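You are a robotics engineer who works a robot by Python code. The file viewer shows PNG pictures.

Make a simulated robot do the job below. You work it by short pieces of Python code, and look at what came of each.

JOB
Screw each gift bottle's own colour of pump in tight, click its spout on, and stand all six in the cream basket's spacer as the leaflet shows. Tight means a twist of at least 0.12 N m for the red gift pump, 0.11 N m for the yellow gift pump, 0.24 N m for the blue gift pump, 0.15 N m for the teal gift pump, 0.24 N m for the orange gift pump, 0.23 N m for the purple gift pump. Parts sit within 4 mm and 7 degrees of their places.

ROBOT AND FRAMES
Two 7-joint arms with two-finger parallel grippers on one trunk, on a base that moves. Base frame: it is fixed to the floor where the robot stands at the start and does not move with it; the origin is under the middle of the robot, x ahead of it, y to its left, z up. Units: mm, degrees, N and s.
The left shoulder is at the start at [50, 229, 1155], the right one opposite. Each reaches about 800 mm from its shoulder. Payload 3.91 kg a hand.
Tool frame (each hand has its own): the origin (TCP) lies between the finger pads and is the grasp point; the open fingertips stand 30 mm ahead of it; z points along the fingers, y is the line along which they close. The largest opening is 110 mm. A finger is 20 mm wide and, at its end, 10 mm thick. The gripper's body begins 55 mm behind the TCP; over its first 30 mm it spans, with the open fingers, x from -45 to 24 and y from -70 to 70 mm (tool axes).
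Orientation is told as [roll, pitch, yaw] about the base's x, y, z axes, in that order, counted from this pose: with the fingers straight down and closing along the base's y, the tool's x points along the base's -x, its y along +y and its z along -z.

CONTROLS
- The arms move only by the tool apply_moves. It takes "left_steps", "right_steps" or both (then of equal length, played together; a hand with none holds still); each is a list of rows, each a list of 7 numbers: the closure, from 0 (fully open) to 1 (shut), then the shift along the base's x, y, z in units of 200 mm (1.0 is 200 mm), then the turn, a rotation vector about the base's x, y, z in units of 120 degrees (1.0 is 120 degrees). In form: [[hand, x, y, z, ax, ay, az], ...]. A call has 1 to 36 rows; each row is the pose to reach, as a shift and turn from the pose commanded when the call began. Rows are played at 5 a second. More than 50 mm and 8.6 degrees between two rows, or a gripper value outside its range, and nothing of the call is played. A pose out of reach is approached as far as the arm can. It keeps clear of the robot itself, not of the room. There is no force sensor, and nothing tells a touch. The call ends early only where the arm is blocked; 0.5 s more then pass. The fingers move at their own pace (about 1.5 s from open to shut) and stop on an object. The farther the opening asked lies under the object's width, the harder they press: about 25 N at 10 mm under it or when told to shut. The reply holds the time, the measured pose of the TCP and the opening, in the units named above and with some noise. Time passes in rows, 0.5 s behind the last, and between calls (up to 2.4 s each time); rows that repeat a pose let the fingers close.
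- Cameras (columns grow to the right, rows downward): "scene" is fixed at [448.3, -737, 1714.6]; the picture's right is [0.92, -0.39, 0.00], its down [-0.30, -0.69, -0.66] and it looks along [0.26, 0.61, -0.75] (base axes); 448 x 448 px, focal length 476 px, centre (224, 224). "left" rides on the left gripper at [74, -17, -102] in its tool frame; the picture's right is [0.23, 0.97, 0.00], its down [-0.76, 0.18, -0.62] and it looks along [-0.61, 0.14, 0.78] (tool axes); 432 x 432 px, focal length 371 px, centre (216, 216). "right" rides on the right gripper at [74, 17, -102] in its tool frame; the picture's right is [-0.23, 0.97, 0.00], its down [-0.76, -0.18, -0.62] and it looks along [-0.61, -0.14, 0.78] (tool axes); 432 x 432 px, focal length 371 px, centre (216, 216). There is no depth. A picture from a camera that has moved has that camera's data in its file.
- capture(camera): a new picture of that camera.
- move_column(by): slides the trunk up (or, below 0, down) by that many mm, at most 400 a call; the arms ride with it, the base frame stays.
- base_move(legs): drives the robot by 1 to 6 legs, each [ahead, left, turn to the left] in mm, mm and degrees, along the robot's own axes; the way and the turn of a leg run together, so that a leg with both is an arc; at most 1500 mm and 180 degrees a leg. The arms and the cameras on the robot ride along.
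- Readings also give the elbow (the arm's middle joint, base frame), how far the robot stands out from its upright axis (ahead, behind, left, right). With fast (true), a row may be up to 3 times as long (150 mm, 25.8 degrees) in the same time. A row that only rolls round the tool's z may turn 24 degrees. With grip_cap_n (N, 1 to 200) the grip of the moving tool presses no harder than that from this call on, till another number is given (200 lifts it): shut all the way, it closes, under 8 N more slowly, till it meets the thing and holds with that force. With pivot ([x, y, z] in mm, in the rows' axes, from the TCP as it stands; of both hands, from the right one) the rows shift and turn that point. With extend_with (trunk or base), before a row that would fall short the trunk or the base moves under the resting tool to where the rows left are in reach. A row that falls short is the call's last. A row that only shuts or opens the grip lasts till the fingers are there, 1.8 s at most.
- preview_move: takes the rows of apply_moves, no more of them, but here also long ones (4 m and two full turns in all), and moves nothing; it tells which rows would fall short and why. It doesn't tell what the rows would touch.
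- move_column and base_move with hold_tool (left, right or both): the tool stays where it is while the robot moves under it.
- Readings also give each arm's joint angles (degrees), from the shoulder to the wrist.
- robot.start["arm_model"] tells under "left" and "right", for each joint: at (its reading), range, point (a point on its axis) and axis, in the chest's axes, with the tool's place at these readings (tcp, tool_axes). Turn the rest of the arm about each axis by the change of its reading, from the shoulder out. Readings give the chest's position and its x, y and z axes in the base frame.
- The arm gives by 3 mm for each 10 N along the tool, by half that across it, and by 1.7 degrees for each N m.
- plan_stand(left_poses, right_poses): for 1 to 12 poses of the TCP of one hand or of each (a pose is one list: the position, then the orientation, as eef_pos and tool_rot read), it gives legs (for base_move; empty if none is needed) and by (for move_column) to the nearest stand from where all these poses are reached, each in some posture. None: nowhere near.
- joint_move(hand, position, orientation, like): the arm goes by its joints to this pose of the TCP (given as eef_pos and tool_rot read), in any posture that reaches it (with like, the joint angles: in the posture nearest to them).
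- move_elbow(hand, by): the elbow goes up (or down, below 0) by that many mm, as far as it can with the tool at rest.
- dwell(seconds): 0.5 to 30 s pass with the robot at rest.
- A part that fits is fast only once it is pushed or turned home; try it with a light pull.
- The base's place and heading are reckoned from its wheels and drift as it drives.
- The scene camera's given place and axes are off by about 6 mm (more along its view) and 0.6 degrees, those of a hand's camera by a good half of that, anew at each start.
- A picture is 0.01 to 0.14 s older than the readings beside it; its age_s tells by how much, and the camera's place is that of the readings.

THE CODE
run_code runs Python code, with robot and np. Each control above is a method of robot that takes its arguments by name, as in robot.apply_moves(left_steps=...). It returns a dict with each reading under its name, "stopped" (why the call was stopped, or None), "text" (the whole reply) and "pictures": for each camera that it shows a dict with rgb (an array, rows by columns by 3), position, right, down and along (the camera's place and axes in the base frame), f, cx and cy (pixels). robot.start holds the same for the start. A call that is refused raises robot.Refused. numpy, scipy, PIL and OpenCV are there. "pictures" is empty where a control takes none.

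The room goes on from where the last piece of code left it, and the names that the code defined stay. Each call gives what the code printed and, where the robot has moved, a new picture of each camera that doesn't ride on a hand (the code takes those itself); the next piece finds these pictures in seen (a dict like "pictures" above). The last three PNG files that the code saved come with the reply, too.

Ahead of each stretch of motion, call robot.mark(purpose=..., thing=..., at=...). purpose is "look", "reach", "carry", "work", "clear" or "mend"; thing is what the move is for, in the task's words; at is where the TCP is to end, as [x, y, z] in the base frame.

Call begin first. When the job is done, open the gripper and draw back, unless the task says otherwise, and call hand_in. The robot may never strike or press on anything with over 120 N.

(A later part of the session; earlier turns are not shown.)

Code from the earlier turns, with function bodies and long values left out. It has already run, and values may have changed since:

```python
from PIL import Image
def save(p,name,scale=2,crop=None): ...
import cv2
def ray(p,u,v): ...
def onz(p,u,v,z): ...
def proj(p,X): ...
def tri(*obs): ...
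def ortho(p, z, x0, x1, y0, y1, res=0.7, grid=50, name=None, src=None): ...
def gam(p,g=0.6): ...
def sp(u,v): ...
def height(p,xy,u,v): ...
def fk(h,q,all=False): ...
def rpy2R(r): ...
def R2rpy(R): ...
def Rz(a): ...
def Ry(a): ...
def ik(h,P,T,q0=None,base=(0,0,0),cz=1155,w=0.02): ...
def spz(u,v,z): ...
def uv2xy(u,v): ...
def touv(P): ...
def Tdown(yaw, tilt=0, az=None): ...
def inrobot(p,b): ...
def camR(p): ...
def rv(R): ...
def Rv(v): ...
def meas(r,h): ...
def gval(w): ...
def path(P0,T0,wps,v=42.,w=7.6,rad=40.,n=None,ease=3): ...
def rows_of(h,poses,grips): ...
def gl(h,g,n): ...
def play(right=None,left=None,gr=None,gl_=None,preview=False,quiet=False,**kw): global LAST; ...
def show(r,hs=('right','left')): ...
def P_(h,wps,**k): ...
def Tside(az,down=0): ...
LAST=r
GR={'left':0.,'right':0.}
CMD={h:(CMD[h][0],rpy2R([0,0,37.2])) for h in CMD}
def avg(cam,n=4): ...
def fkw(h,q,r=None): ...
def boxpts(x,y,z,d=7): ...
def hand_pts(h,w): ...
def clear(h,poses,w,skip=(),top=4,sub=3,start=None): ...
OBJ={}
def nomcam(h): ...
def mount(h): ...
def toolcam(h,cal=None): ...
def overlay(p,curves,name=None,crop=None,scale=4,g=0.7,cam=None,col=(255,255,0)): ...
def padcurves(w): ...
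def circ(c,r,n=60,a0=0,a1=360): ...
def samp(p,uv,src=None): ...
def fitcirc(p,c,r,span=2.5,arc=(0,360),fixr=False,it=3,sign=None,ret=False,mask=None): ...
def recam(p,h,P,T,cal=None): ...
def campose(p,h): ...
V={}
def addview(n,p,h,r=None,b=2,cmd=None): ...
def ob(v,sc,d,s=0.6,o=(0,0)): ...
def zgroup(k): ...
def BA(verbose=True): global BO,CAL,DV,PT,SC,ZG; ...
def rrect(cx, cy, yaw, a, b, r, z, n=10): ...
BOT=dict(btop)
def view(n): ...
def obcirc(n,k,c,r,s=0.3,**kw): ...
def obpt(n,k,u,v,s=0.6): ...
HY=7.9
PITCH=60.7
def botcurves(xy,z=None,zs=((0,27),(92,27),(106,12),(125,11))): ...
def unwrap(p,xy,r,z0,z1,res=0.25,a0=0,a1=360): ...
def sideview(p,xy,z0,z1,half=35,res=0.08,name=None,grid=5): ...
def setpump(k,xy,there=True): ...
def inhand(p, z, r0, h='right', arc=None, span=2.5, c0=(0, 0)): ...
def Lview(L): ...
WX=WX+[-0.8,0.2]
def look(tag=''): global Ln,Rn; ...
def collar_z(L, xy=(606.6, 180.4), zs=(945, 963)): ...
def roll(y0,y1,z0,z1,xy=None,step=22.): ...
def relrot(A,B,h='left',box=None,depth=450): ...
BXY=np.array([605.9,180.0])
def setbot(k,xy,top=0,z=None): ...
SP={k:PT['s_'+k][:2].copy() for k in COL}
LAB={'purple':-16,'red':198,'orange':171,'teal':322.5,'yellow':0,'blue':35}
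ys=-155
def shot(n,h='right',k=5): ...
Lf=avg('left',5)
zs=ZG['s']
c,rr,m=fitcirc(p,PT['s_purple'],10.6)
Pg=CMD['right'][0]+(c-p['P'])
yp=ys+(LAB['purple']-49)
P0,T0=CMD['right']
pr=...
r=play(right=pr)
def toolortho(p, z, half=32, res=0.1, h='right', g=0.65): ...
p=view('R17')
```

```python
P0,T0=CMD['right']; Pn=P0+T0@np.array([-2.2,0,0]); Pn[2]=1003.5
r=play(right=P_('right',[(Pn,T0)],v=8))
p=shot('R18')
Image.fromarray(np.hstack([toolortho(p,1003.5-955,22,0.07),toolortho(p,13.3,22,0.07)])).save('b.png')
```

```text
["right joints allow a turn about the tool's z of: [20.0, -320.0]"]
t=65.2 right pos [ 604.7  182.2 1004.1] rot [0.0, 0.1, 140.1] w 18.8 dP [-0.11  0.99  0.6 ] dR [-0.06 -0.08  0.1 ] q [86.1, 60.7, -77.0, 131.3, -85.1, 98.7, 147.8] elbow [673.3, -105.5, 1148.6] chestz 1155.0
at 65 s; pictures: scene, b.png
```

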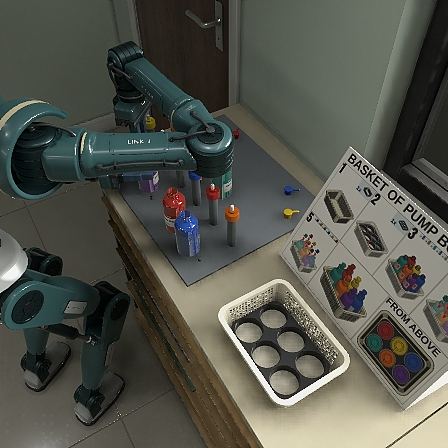

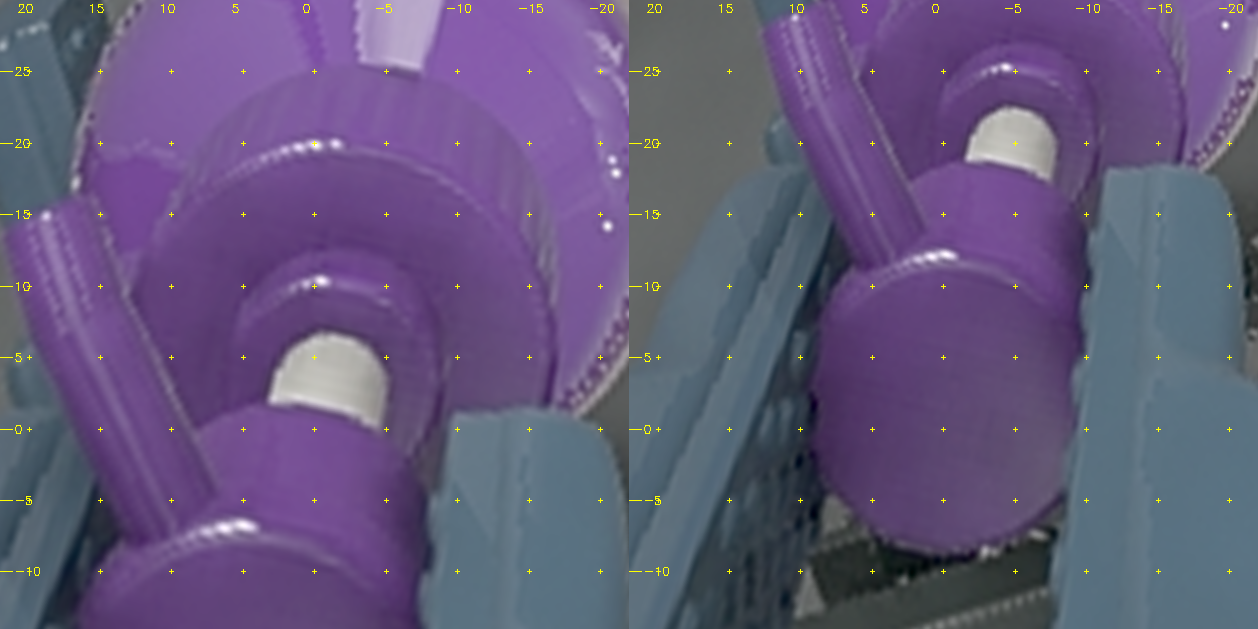

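```python
robot.mark(purpose='work',thing='purple spout',at=[*BXY,986])
P0,T0=CMD['right']; Pn=P0+T0@np.array([0.6,0.75,0]); 
r=play(right=[(Pn+[0,0,-0.5],T0)]+path(Pn+[0,0,-.5],T0,[(np.r_[Pn[:2],987],T0)],v=5))
def look2(name='k.png'):
    global Ln,Rn
    Ln=avg('left',4); Rn=avg('right',3); print('cam pose',campose(Rn,'right')[0])
    a=sideview(Lview(Ln),BXY,935,965,22,0.05); b=toolortho(Rn,13.3,22,44/a.shape[0])
    n=min(len(a),len(b)); Image.fromarray(np.hstack([a[:n],b[:n]])).save(name)
look2()
```

```text
["right joints allow a turn about the tool's z of: [20.0, -320.0]"]
t=66.9 right pos [605.4 179.4 989.4] rot [-0.1, 0.1, 140.1] w 18.8 dP [ 0.61 -0.85  2.4 ] dR [ 0.01 -0.14  0.1 ] q [84.1, 61.3, -78.1, 131.8, -87.8, 97.1, 147.3] elbow [675.8, -106.9, 1137.1] chestz 1155.0
cam pose [603.76 179.63 989.07]
at 67 s; pictures: scene, k.png
```

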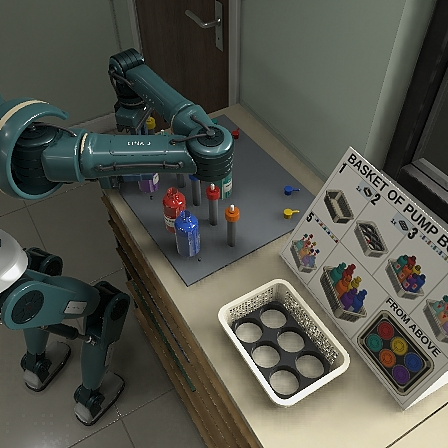

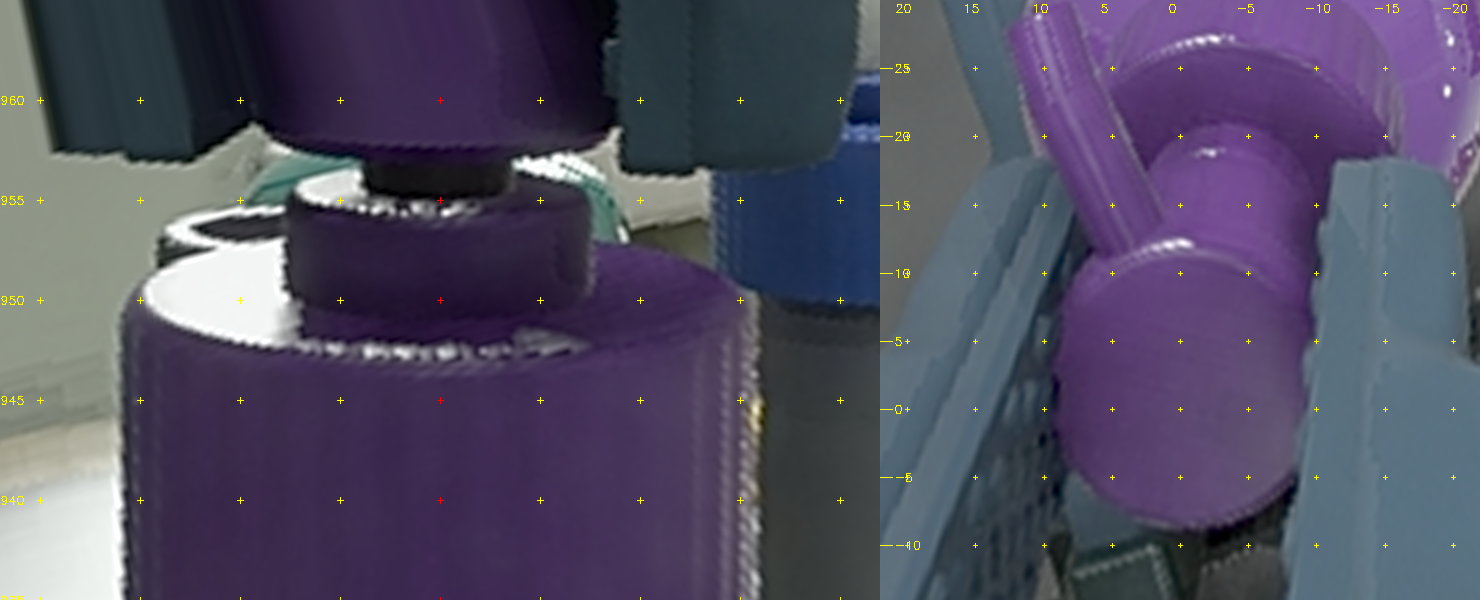

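```python
P0,T0=CMD['right']
r=play(right=P_('right',[(np.r_[P0[:2],982.5],T0)],v=2.5))
look2()
```

```text
["right joints allow a turn about the tool's z of: [20.0, -320.0]"]
t=67.8 right pos [605.2 179.5 989.4] rot [0.0, 0.3, 140.1] w 18.8 dP [ 0.41 -0.75  6.9 ] dR [-0.19 -0.23  0.1 ] q [83.9, 61.3, -78.1, 131.8, -88.0, 97.0, 147.3] elbow [674.1, -107.5, 1141.8] chestz 1155.0
cam pose [603.14 179.96 987.99]
at 68 s; pictures: scene, k.png
```

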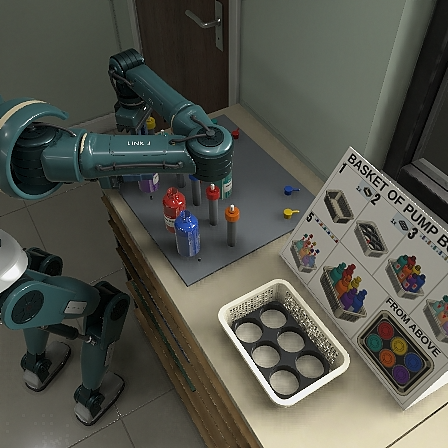

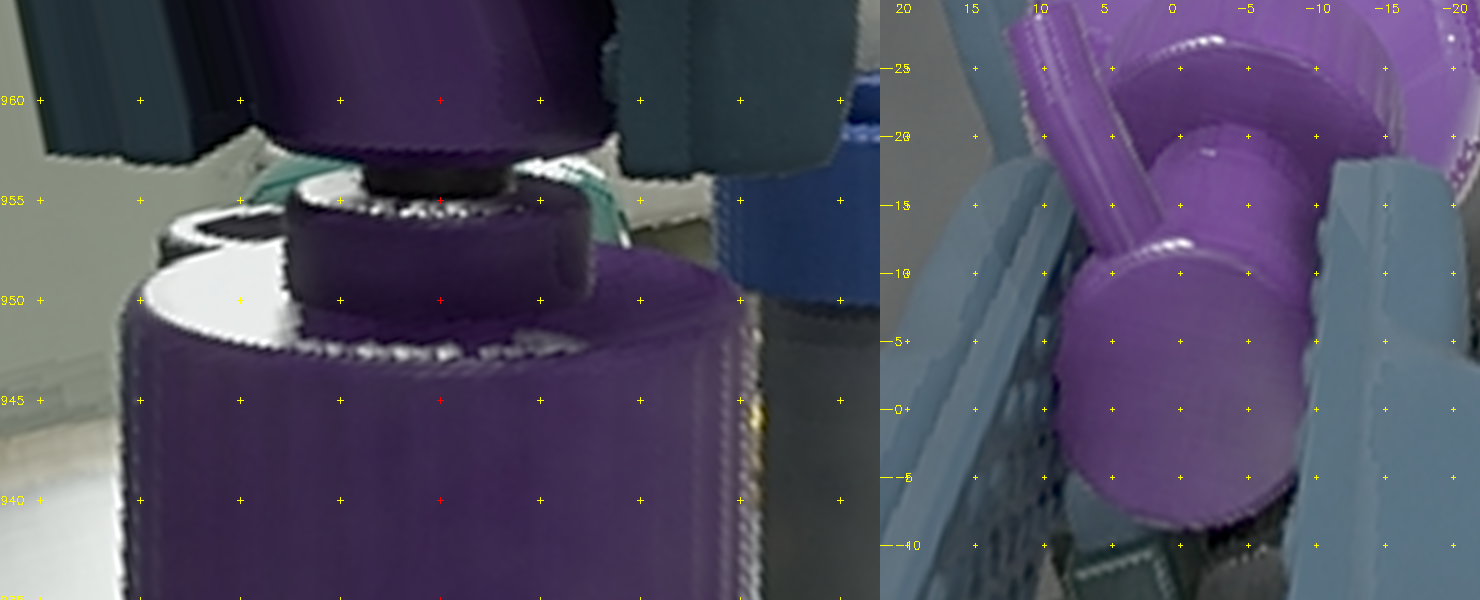

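```python
r=play(right=P_('right',[(np.r_[P0[:2],978.5],T0)],v=2.5))
look2()
```

```text
["right joints allow a turn about the tool's z of: [20.0, -320.0]"]
t=68.7 right pos [605.2 179.8 989.1] rot [-0.2, 0.4, 140.1] w 18.8 dP [ 0.41 -0.45 10.6 ] dR [-0.1  -0.44  0.1 ] q [83.8, 61.3, -78.0, 131.8, -88.2, 97.0, 147.4] elbow [674.1, -107.5, 1141.8] chestz 1154.3
cam pose [603.79 181.66 987.68]
at 69 s; pictures: scene, k.png
```

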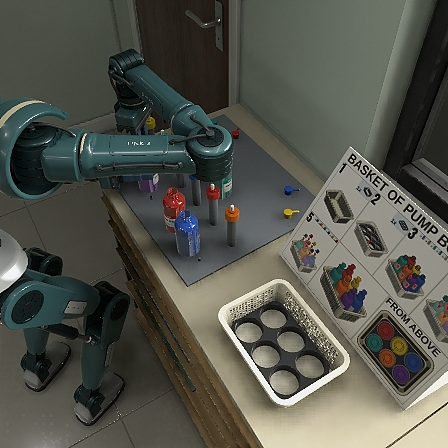

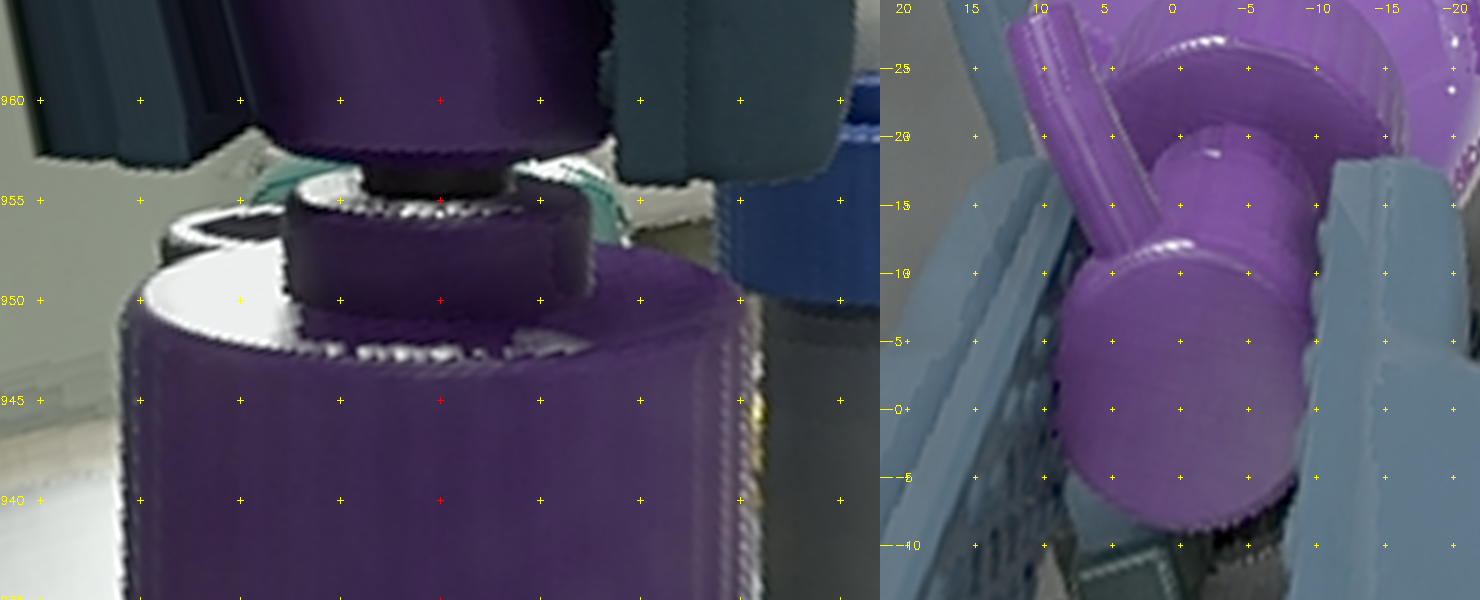

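```python
r=play(right=P_('right',[(np.r_[P0[:2],991.5],T0)],v=6))
look2()
```

```text
["right joints allow a turn about the tool's z of: [20.0, -320.0]"]
t=70.0 right pos [606.1 180.5 989.6] rot [0.1, 0.3, 139.9] w 18.8 dP [ 1.31  0.25 -1.9 ] dR [-0.27 -0.17 -0.1 ] q [84.1, 61.3, -77.7, 131.8, -87.5, 97.4, 147.5] elbow [673.9, -108.6, 1139.2] chestz 1153.5
cam pose [604.48 181.06 988.93]
at 70 s; pictures: scene, k.png
```

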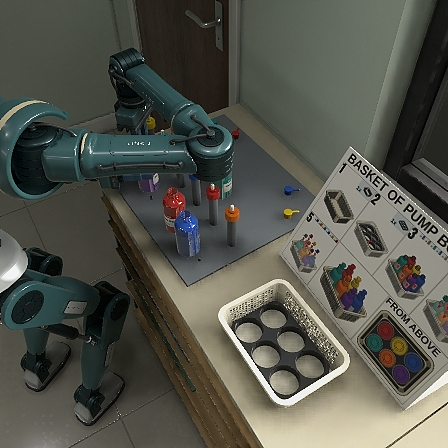

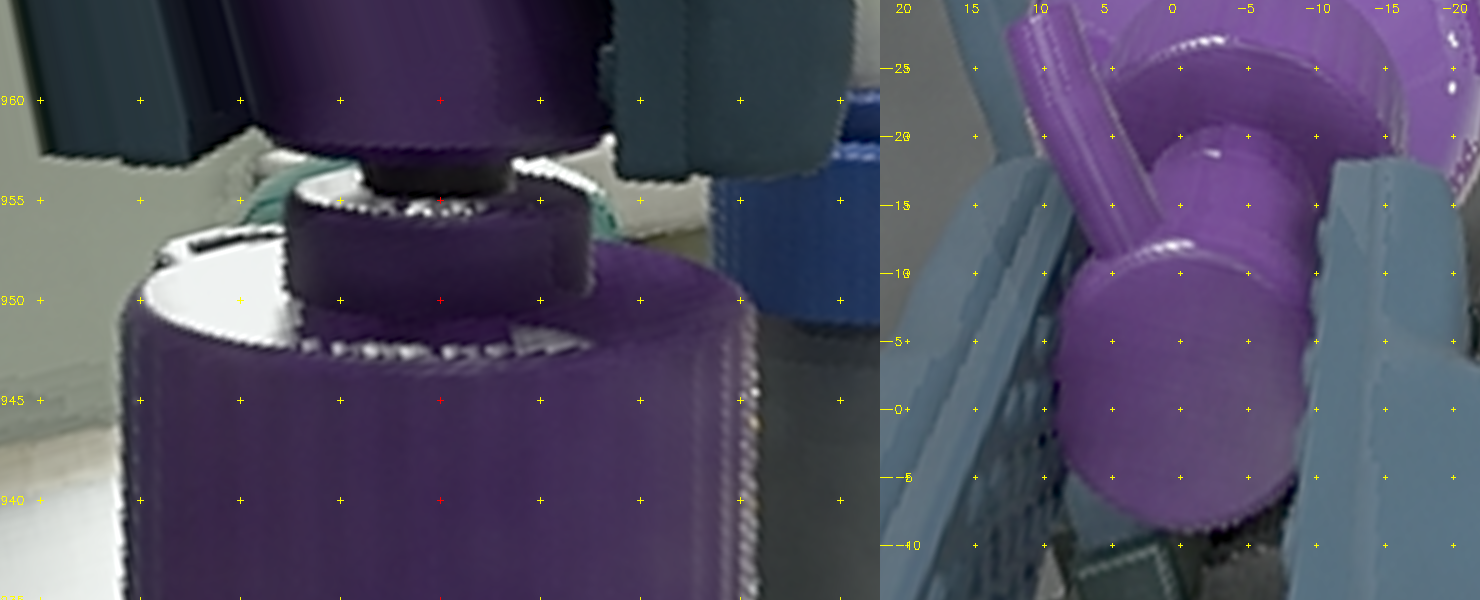

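```python
robot.mark(purpose='reach',thing='purple gift bottle',at=[*BXY,962.5])
P0,T0=CMD['right']; yc=-180; GX=np.array([606.3,179.9])
a=(np.r_[P0[:2],989.3],T0)
pr=[a,a]+path(*a,[(np.r_[GX,980],Tdown(-205)),(np.r_[GX,962.5],Tdown(yc))],v=20,rad=10)
r=play(right=pr,gr=[1,gval(44)])
p=shot('R19'); print(inhand(p,962.5-950.5,15.6,arc=(-90,90)))
a1=toolortho(p,962.5-976,30,0.1); a2=unwrap(p,BXY,26.7,823,900,a0=-120,a1=120); a2=cv2.resize(a2,None,fx=600/len(a2),fy=600/len(a2))
Image.fromarray(np.hstack([a1[:600],a2[:600]])).save('a.png'); save(gam(p),'r.png',2)
```

```text
["right joints allow a turn about the tool's z of: [60.0, -270.0]"]
t=72.7 right pos [605.5 179.9 962.3] rot [-0.3, -0.2, -179.8] w 43.5 dP [-0.8  0.  -0.2] dR [0.3 0.2 0.2] q [80.4, 62.2, -80.5, 132.0, -92.5, 93.5, 106.4] elbow [671.1, -112.9, 1132.0] chestz 1156.2
(array([-2.33, -0.76]), 17.52, 60)
at 73 s; pictures: scene, a.png, r.png
```

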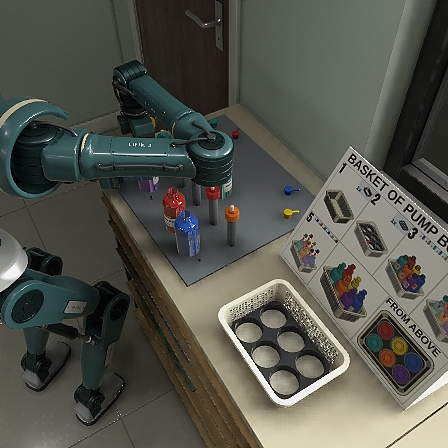

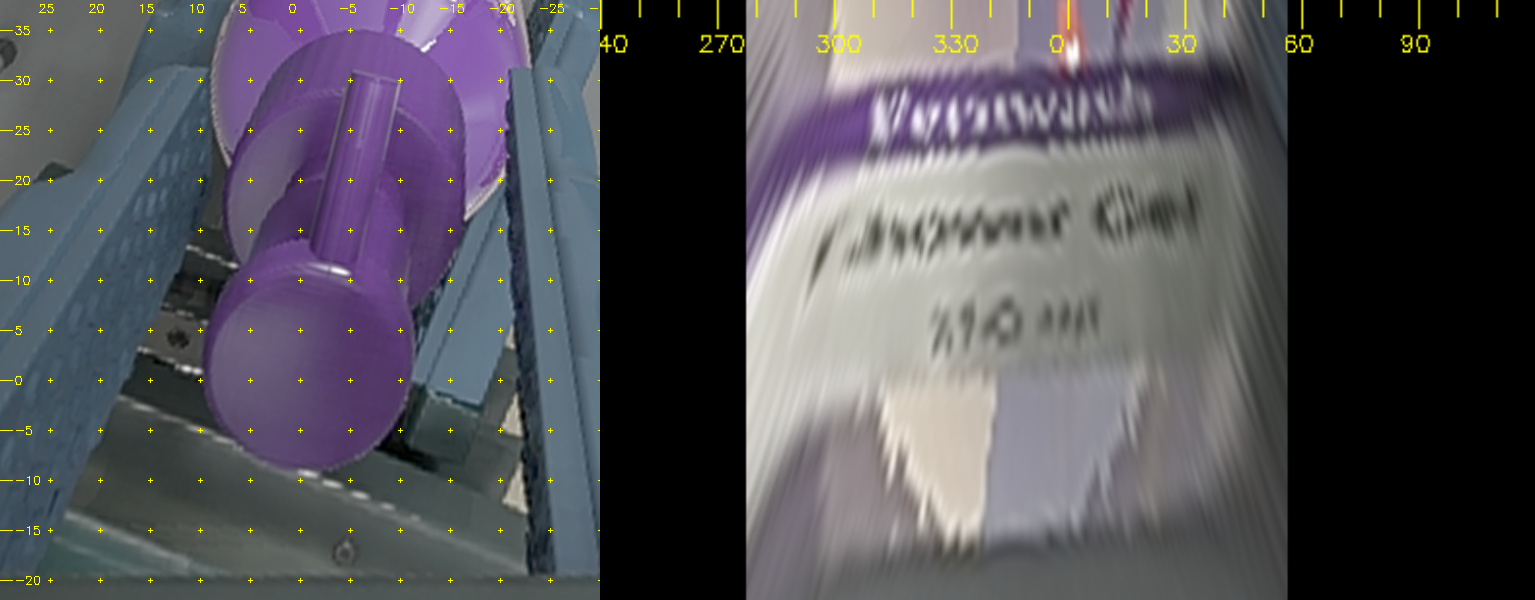

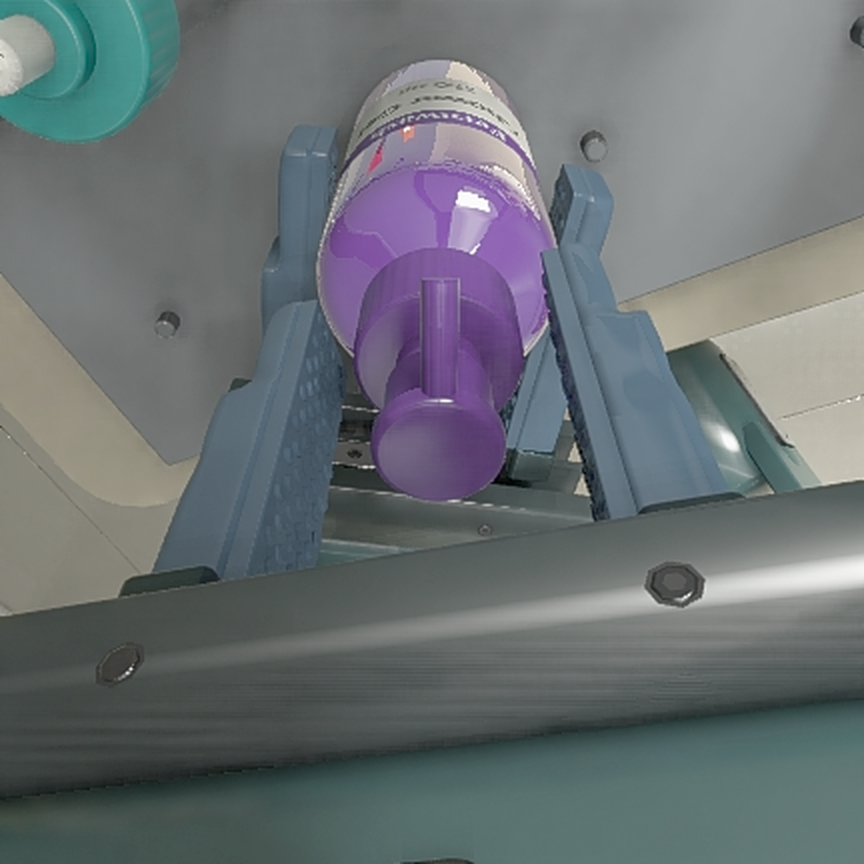

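```python
HC=np.array([703.7,-376.9]); HOLE={k:HC+(Rz(HY)@[a*PITCH/2,b*PITCH,0])[:2] for k,(a,b) in dict(red=(1,1),yellow=(1,0),blue=(1,-1),teal=(-1,1),orange=(-1,0),purple=(-1,-1)).items()}
def via(P0,y0,pts,y1,fr):  # waypoints with the yaw spread by fractions
    return [(np.array(p,float),Tdown(y0+(y1-y0)*f)) for p,f in zip(pts,fr)]
yf=-338.6; H=HOLE['purple']; P0,T0=CMD['right']
wp=via(P0,yc,[(*GX,1012),(GX[0]+3,GX[1]-5,1108),(655,-40,1112),(675,-270,1085),(*H,1050),(*H,1000)],yf,[0,0.1,0.45,0.82,1,1])
pr=path(P0,T0,wp,rad=50,v=40); print(len(pr)); play(right=pr,preview=True)
def heldclear(poses,drop=138,r=27,skip=()):
    out={}
    for i in range(1,len(poses)):
        for f in(0.25,.5,.75,1):
            P=poses[i-1][0]*(1-f)+poses[i][0]*f; zb=P[2]-drop
            for n,cyls in OBJ.items():
                if n in skip: continue
                for (x,y,r_,z0,z1) in cyls:
                    a=np.hypot(P[0]-x,P[1]-y)-r_-r; b=zb-z1; d=max(a,b) if (a<0 and b<0) else np.hypot(max(a,0),max(b,0))
                    if n not in out or d<out[n][0]: out[n]=(round(float(d),1),i)
    print('load clear:',sorted(out.items(),key=lambda t:t[1][0])[:4])
OBJ['basket']=[(x,y,6,820,885) for x,y,z in np.vstack([np.linspace(a,b,max(2,int(np.linalg.norm(b-a)/8))) for a,b in zip(rrect(*HC,HY,79,112,22,0,3)[:-1],rrect(*HC,HY,79,112,22,0,3)[1:])])]
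del OBJ['s_purple']; heldclear(pr,skip=('b_purple',))
```

```text
26
every row is in reach
load clear: [('basket', (15.8, 25)), ('b_blue', (18.4, 13)), ('b_red', (22.2, 8)), ('p_red', (37.9, 10))]
at 73 s; pictures: scene
```

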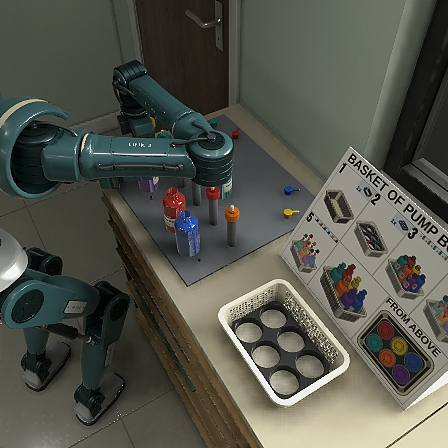

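```python
robot.mark(purpose='carry',thing='purple gift bottle',at=[*H,961])
r=play(right=[CMD['right']]*2+pr,gr=1.0,left=[CMD['left']],gl_=[1.0,gval(80)])
p=shot('R20'); P=p['P']
overlay(p,[circ([*HOLE[k],847.5],28.1) for k in HOLE]+[circ([*P[:2],P[2]-135],26.7)],'r.png',(60,0,380,260),4,0.8)
```

```text
["left joints allow a turn about the tool's z of: [130.0, -110.0]", "right joints allow a turn about the tool's z of: [40.0, -300.0]"]
t=79.8 right pos [ 683.4 -441.8  999.2] rot [0.2, 0.0, 21.5] w 30.8 dP [ 1.42 -0.6  -0.8 ] dR [0.19 0.07 0.1 ] q [70.3, 126.0, -84.9, 65.1, -74.8, 85.2, 134.5] elbow [416.7, -301.7, 1212.3] chestz 1152.5
t=79.8 left pos [598.1 183.6 895.6] rot [-80.2, 89.8, 77.8] w 80.0 dP [0.57 0.35 0.6 ] dR [ 0.2  -0.04 -0.  ] q [40.6, 7.7, -95.2, 100.6, -51.8, -36.6, -88.3] elbow [250.4, 505.3, 915.7] chestz 1152.5
at 80 s; pictures: scene, r.png
```

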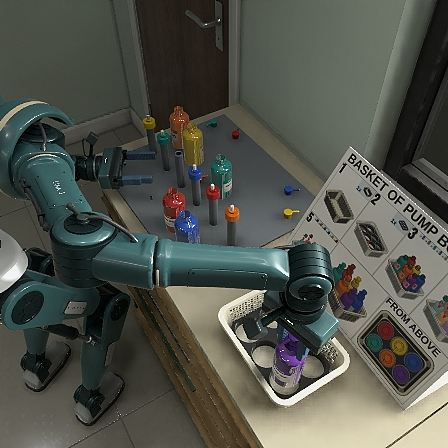

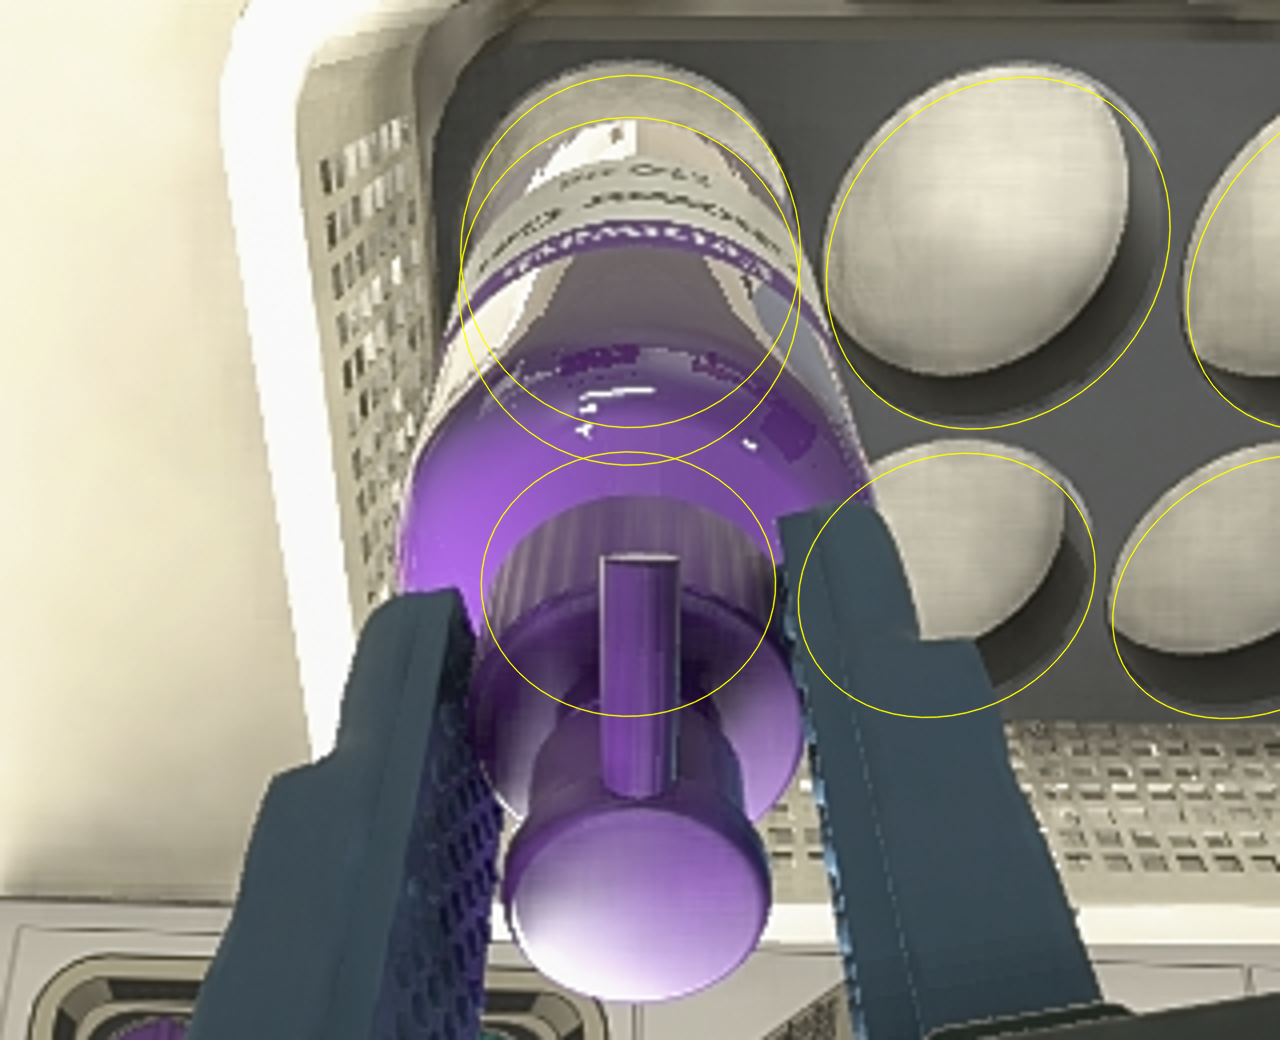

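```python
print(P,R2rpy(p['T']))
ds=[]
for k in('orange','teal','yellow','red'):
    c,rr,m=fitcirc(p,[HOLE[k][0]-2,HOLE[k][1],847.5],28.2,span=1.8); print(k,c[:2]-HOLE[k],round(rr,2),m)
    if m>35 and abs(rr-28.2)<0.7: ds.append(c[:2]-HOLE[k])
a=np.degrees(np.arctan2(*(p['position'][:2]-P[:2])[::-1]))
c,rr,m=fitcirc(p,[HOLE['purple'][0]-2,HOLE['purple'][1],847.5],28.2,span=1.8,arc=(a-60,a+60),fixr=True); print('own',c[:2]-HOLE['purple'],m)
print('shoulder in hand',inhand(p,962.5-917,26.7,arc=(-60,60),span=2)); 
for n in('R19','R20'): 
    q=view(n); print(n,inhand(q,-13.5,10.6,span=2,c0=(1,.5)), inhand(q,135,26.2,arc=(-60,60),span=2.5))
```

```text
[ 682.87 -441.27  999.9 ] [ 0.15  0.04 21.45]
orange [-1.26 -0.92] 28.49 78
teal [-1.33 -1.25] 28.54 56
yellow [-1.95 -1.24] 28.73 46
red [-2.04 -1.34] 28.66 63
own [-1.81 -0.19] 73
shoulder in hand (array([1.77, 0.93]), 25.25, 46)
R19 (array([1.25, 0.62]), 10.49, 55) (array([-1.05,  0.53]), 27.06, 84)
R20 (array([1.85, 0.59]), 10.64, 64) (array([-1.3 ,  0.62]), 27.09, 64)
at 80 s; pictures: none, as the robot has not moved
```

```python
P0,T0=CMD['right']; Pn=P0+[-2.0,-1.1,0]
r=play(right=path(P0,T0,[(np.r_[Pn[:2],994],T0),(np.r_[Pn[:2],959.5],T0)],v=9,rad=3))
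p=shot('R21'); print(p['P'],campose(V['R21'][0],'right')[0], inhand(p,-13.5,10.6,span=2,c0=(1,.5)))
overlay(p,[circ([*(HOLE[k]+[-1.6,-.9]),847.5],28.1) for k in HOLE],'r.png',(60,0,380,260),3,0.8)
```

```text
["right joints allow a turn about the tool's z of: [40.0, -300.0]"]
t=81.6 right pos [ 680.2 -442.4  960. ] rot [0.2, 0.1, 21.5] w 30.8 dP [ 0.22 -0.1   0.5 ] dR [0.15 0.17 0.1 ] q [73.3, 125.5, -92.6, 66.0, -74.2, 79.5, 134.4] elbow [416.9, -303.7, 1198.4] chestz 1152.5
[ 679.86 -442.39  959.21] [ 679.41 -442.46  958.13] (array([0.82, 0.58]), 9.86, 82)
at 82 s; pictures: scene, r.png
```

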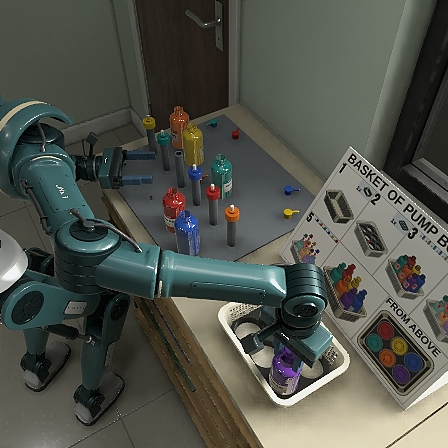

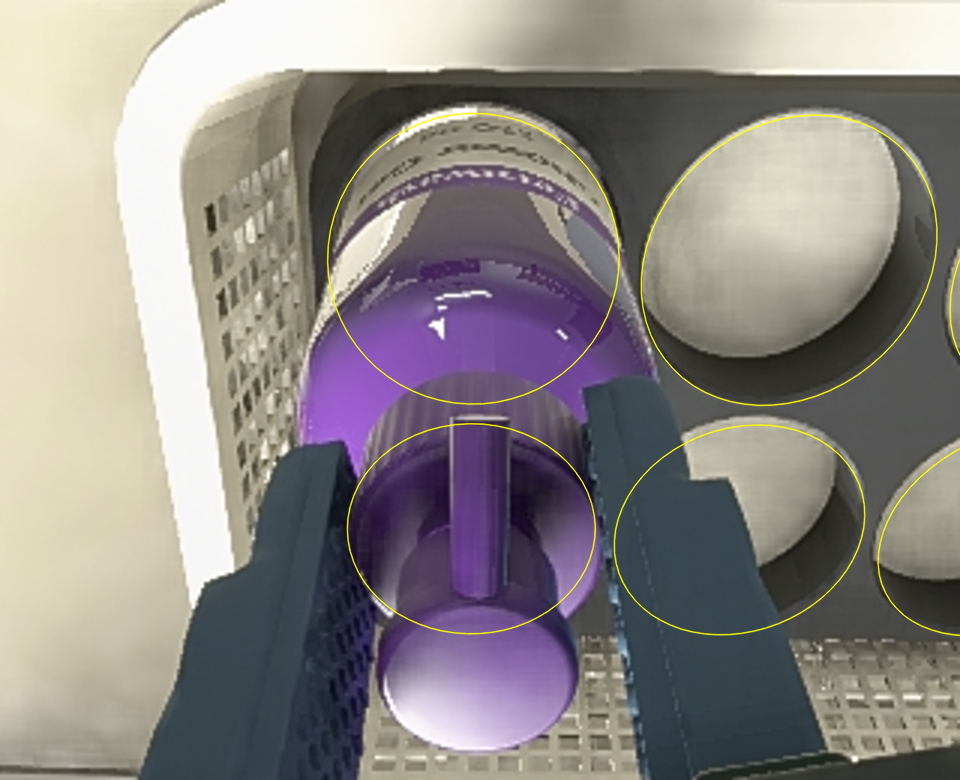

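```python
P0,T0=CMD['right']; Pd=P0+[0,0,-1.2]
robot.mark(purpose='clear',thing='purple gift bottle',at=[*P0[:2],1020])
r=play(right=[(Pd,T0)]*4,gr=[1,1,gval(42)])
q=shot('R22'); print(q['P'])
Image.fromarray(np.hstack([toolortho(p,-13.5,25,0.1),toolortho(q,-13.5,25,0.1)])).save('a.png')
setbot('purple',P0[:2],2)
BOT['blue']=np.array([630.2,-60.0]); yb=-158
wp=via(Pd,yf,[(*Pd[:2],1000),(Pd[0],Pd[1]+5,1040),(655,-200,1045),(*BOT['blue'],1020),(*BOT['blue'],998)],yb,[0,0.08,0.55,0.97,1])
pr=path(Pd,T0,wp,rad=30); print(len(pr)); clear('right',pr[3:],42); play(right=pr,preview=True)
```

```text
["right joints allow a turn about the tool's z of: [40.0, -300.0]"]
t=82.7 right pos [ 680.4 -441.9  956.7] rot [0.2, 0.1, 21.5] w 41.8 dP [ 0.42  0.4  -1.6 ] dR [0.15 0.17 0.1 ] q [73.3, 125.4, -92.8, 65.9, -74.2, 79.4, 134.4] elbow [420.0, -304.7, 1198.0] chestz 1152.5
[ 679.93 -441.68  957.77]
27
right clear: [('b_blue', (20.0, 'finger', 23)), ('b_purple', (31.2, 'finger', 0)), ('b_red', (38.1, 'finger', 23)), ('p_orange', (69.3, 'finger', 23))]
right hand would fall short: row 27 (row 27: joint 2, 7 at its end (1 is at the shoulder); short by 5.0 mm and 202.0 degrees; another posture of the arm reaches the last pose; with extend_with the robot looks for a place from which the rows are in reach)
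at 83 s; pictures: scene, a.png
```

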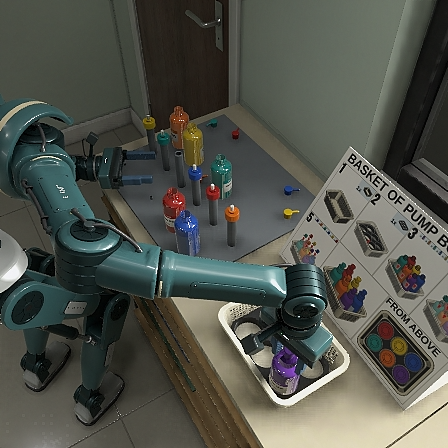

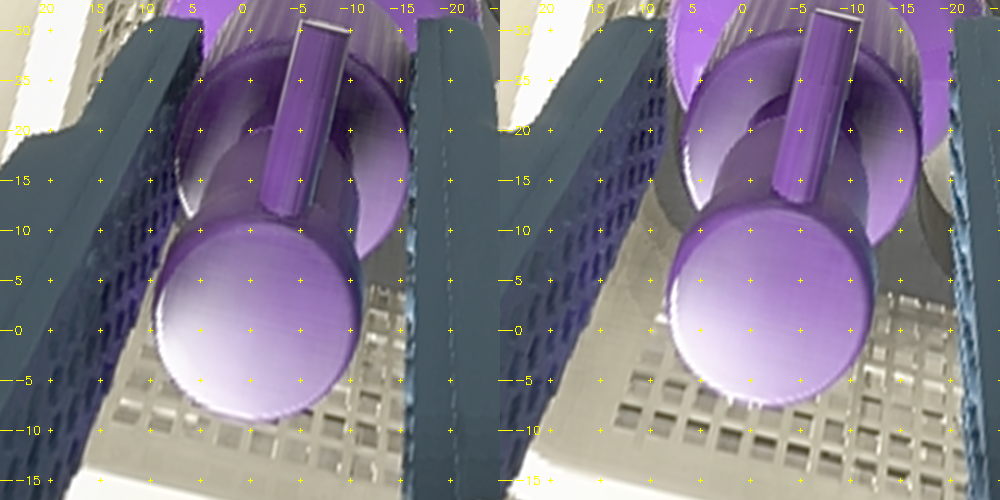

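```python
def rows_of(h,poses,grips):
    P0,T0=CMD[h]; out=[]; prev=np.zeros(3)
    for (P,T),g in zip(poses,grips):
        v=rv(T@T0.T); a=np.linalg.norm(v)
        if a>1e-6 and np.linalg.norm(prev)>90:
            v=min([v/a*(a+360*k) for k in(-1,0,1)],key=lambda c:np.linalg.norm(c-prev))
        prev=v; out.append([float(g)]+((P-P0)/200).tolist()+(v/120).tolist())
    return out
r_=play(right=pr,preview=True)
```

```text
every row is in reach
at 83 s; pictures: scene
```

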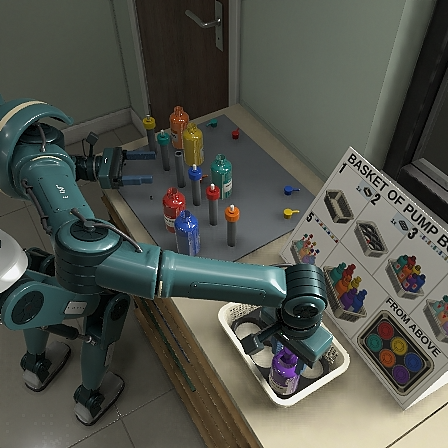

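```python
robot.mark(purpose='reach',thing='blue gift bottle',at=[*BOT['blue'],963.5])
r=play(right=pr)
p=shot('R23')
def findbottle(p,xy,name='a.png',lab=(-180,180)):
    a=np.degrees(np.arctan2(*(np.array(xy)-p['position'][:2])[::-1]))
    c,rr,m=fitcirc(p,[*xy,947.5],11.0,span=2.2); print('neck',c,round(rr,2),m)
    im=ortho(p,947.5,xy[0]-30,xy[0]+30,xy[1]-30,xy[1]+30,0.1,5)
    cv2.circle(im,(int(round((xy[1]+30-c[1])*10)),int(round((xy[0]+30-c[0])*10))),int(rr*10),(255,255,0),1)
    u=unwrap(p,c[:2],26.7,823,900,a0=a+90,a1=a+270); u=cv2.resize(u,None,fx=600/len(u),fy=600/len(u))
    Image.fromarray(np.hstack([im[:600],u[:600]])).save(name); return c[:2]
c=findbottle(p,BOT['blue']); print(p['P']); save(gam(p),'r.png',2)
```

```text
["right joints allow a turn about the tool's z of: [140.0, -200.0]"]
t=88.5 right pos [630.7 -60.3 996.6] rot [0.0, -0.1, -157.8] w 41.8 dP [ 0.5 -0.3 -1.4] dR [-0.04  0.09  0.2 ] q [76.2, 119.1, -72.6, 138.1, -81.6, 88.5, 34.8] elbow [452.7, -301.3, 1194.2] chestz 1154.6
neck [628.96 -61.08 947.5 ] 11.18 70
[630.19 -59.5  996.91]
at 89 s; pictures: scene, a.png, r.png
```

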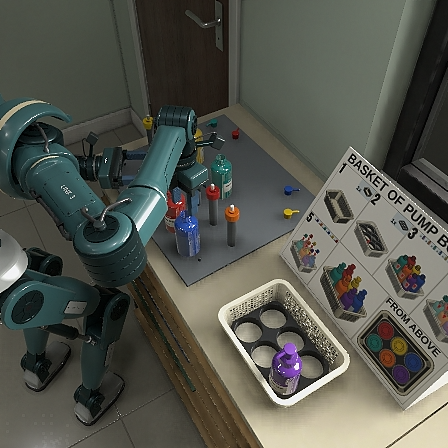

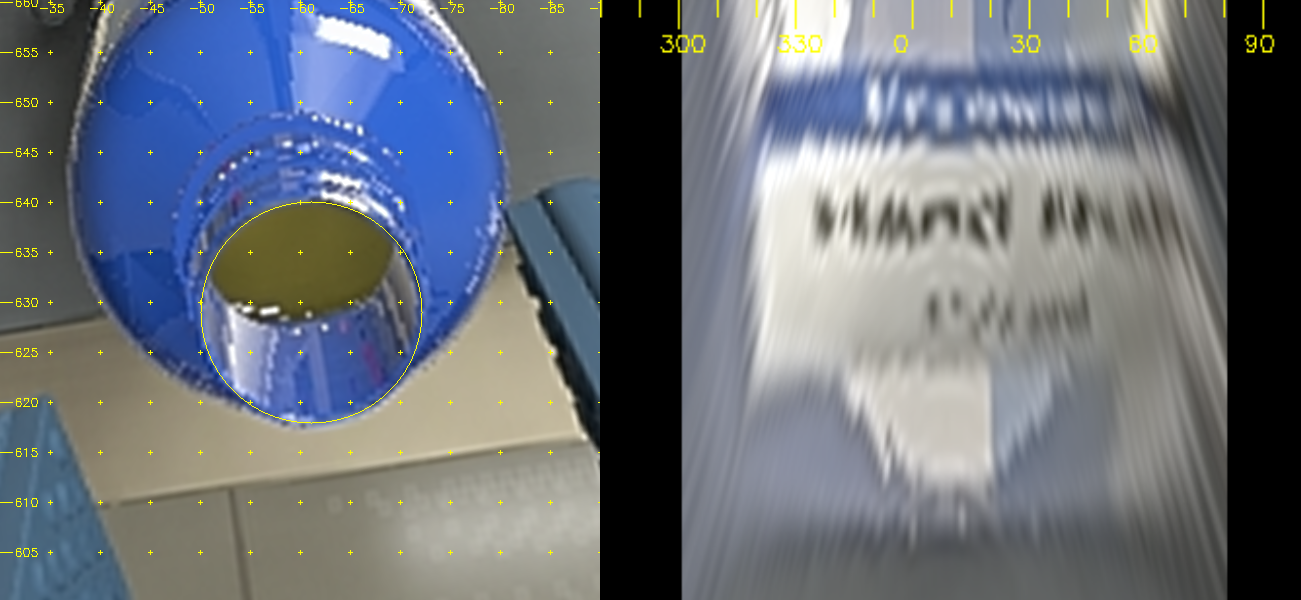

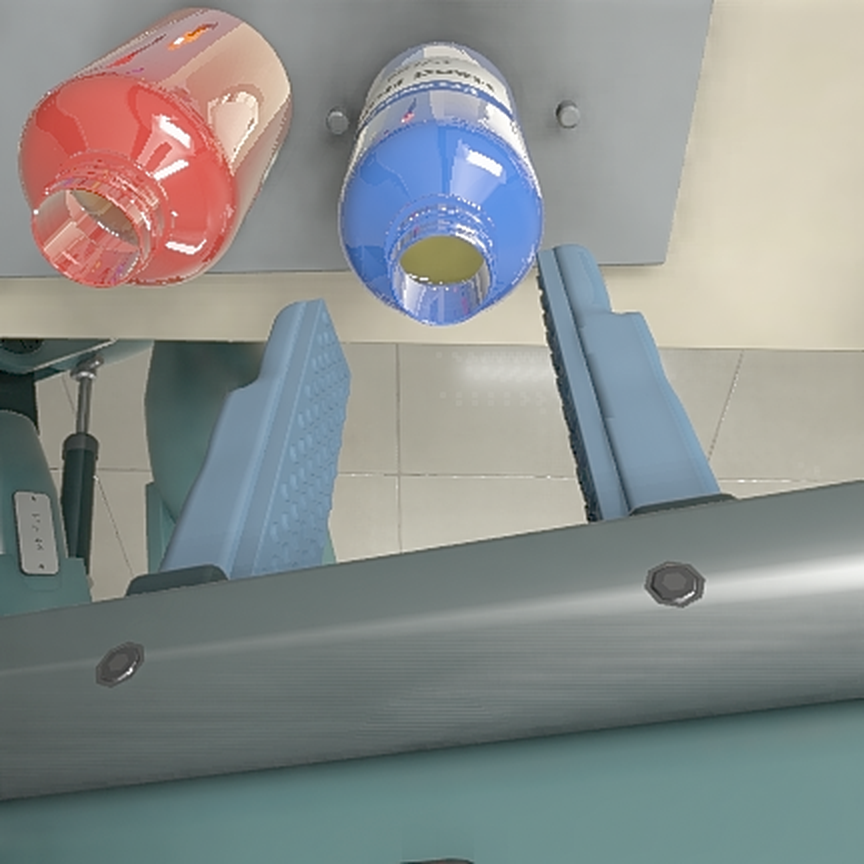

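```python
def goto_rel(p,c,z,T=None,v=14):
    P0,T0=CMD['right']; Pn=np.r_[P0[:2]+(np.array(c[:2])-p['P'][:2]),z]; T=T0 if T is None else T
    return path(P0,T0,[(np.r_[Pn[:2],z+0.5*(P0[2]-z)],T),(Pn,T)],v=v,rad=10)
ZN=963.5
pr=goto_rel(p,c,ZN); r=play(right=pr+[pr[-1]],gr=[GR['right']]*len(pr)+[1.0],grip_cap_n=25)
assert 20<r['right_grip_width']<27
p=shot('R24'); print('neck in hand',inhand(p,ZN-947.5,11.2,span=2),inhand(p,136,26.5,arc=(-60,60)))
P0,T0=CMD['right']; yw=yb+156
wp=via(P0,yb,[(*P0[:2],1010),(P0[0],P0[1]+2,1108),(GX[0]+1,GX[1]-4,1108),(*GX,1030),(*GX,975)],yw,[0.03,0.25,0.8,1,1])
pr=path(P0,T0,wp,rad=40,v=40); print(len(pr)); heldclear(pr[2:],skip=('b_blue',)); r_=play(right=pr,preview=True)
```

```text
["right joints allow a turn about the tool's z of: [130.0, -200.0]"]
t=90.6 right pos [628.  -62.2 962.6] rot [0.0, -0.1, -157.9] w 23.5 dP [-0.97 -0.62 -0.9 ] dR [-0.04  0.09  0.1 ] q [73.3, 119.3, -79.2, 138.7, -87.5, 81.4, 35.0] elbow [451.6, -300.5, 1196.6] chestz 1154.6
neck in hand (array([-0.75,  0.34]), 11.39, 69) (array([-1.67, -0.72]), 27.19, 85)
25
load clear: [('b_red', (20.0, 6)), ('p_teal', (38.0, 20)), ('p_purple', (47.7, 18)), ('p_blue', (50.2, 10))]
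every row is in reach
at 91 s; pictures: scene
```

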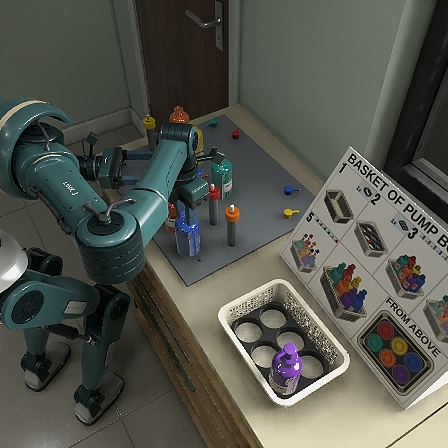

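```python
robot.mark(purpose='carry',thing='blue gift bottle',at=[*GX,ZN])
wp=wp[:-1]+[(np.r_[GX,ZN-0.3],Tdown(yw))]
pr=path(P0,T0,wp,rad=40,v=40,ease=4)
r=play(right=pr)
p=shot('R25'); print('neck in hand',inhand(p,ZN-947.5,11.2,span=2),inhand(p,136,26.5,arc=(-60,60)))
Ln=avg('left',5)
a=sideview(Lview(Ln),BXY,875,955,35,0.1); u=unwrap(Lview(Ln),BXY,26.7,865,900,res=0.1,a0=80,a1=230); u=cv2.resize(u,None,fx=800/350,fy=800/350)
Image.fromarray(np.hstack([a[:800],u[:800]])).save('a.png'); save(gam(Ln),'l.png',2)
```

```text
["right joints allow a turn about the tool's z of: [240.0, -100.0]"]
t=96.3 right pos [607.3 179.1 962.9] rot [0.1, -0.2, -2.1] w 23.5 dP [ 1.  -0.8 -0.3] dR [ 0.09 -0.2  -0.1 ] q [83.0, 62.1, -82.9, 131.9, -92.0, 92.8, -71.3] elbow [671.0, -110.5, 1137.5] chestz 1155.1
neck in hand (array([-0.35, -0.14]), 11.5, 79) (array([-1.74, -0.55]), 27.35, 89)
at 96 s; pictures: scene, a.png, l.png
```

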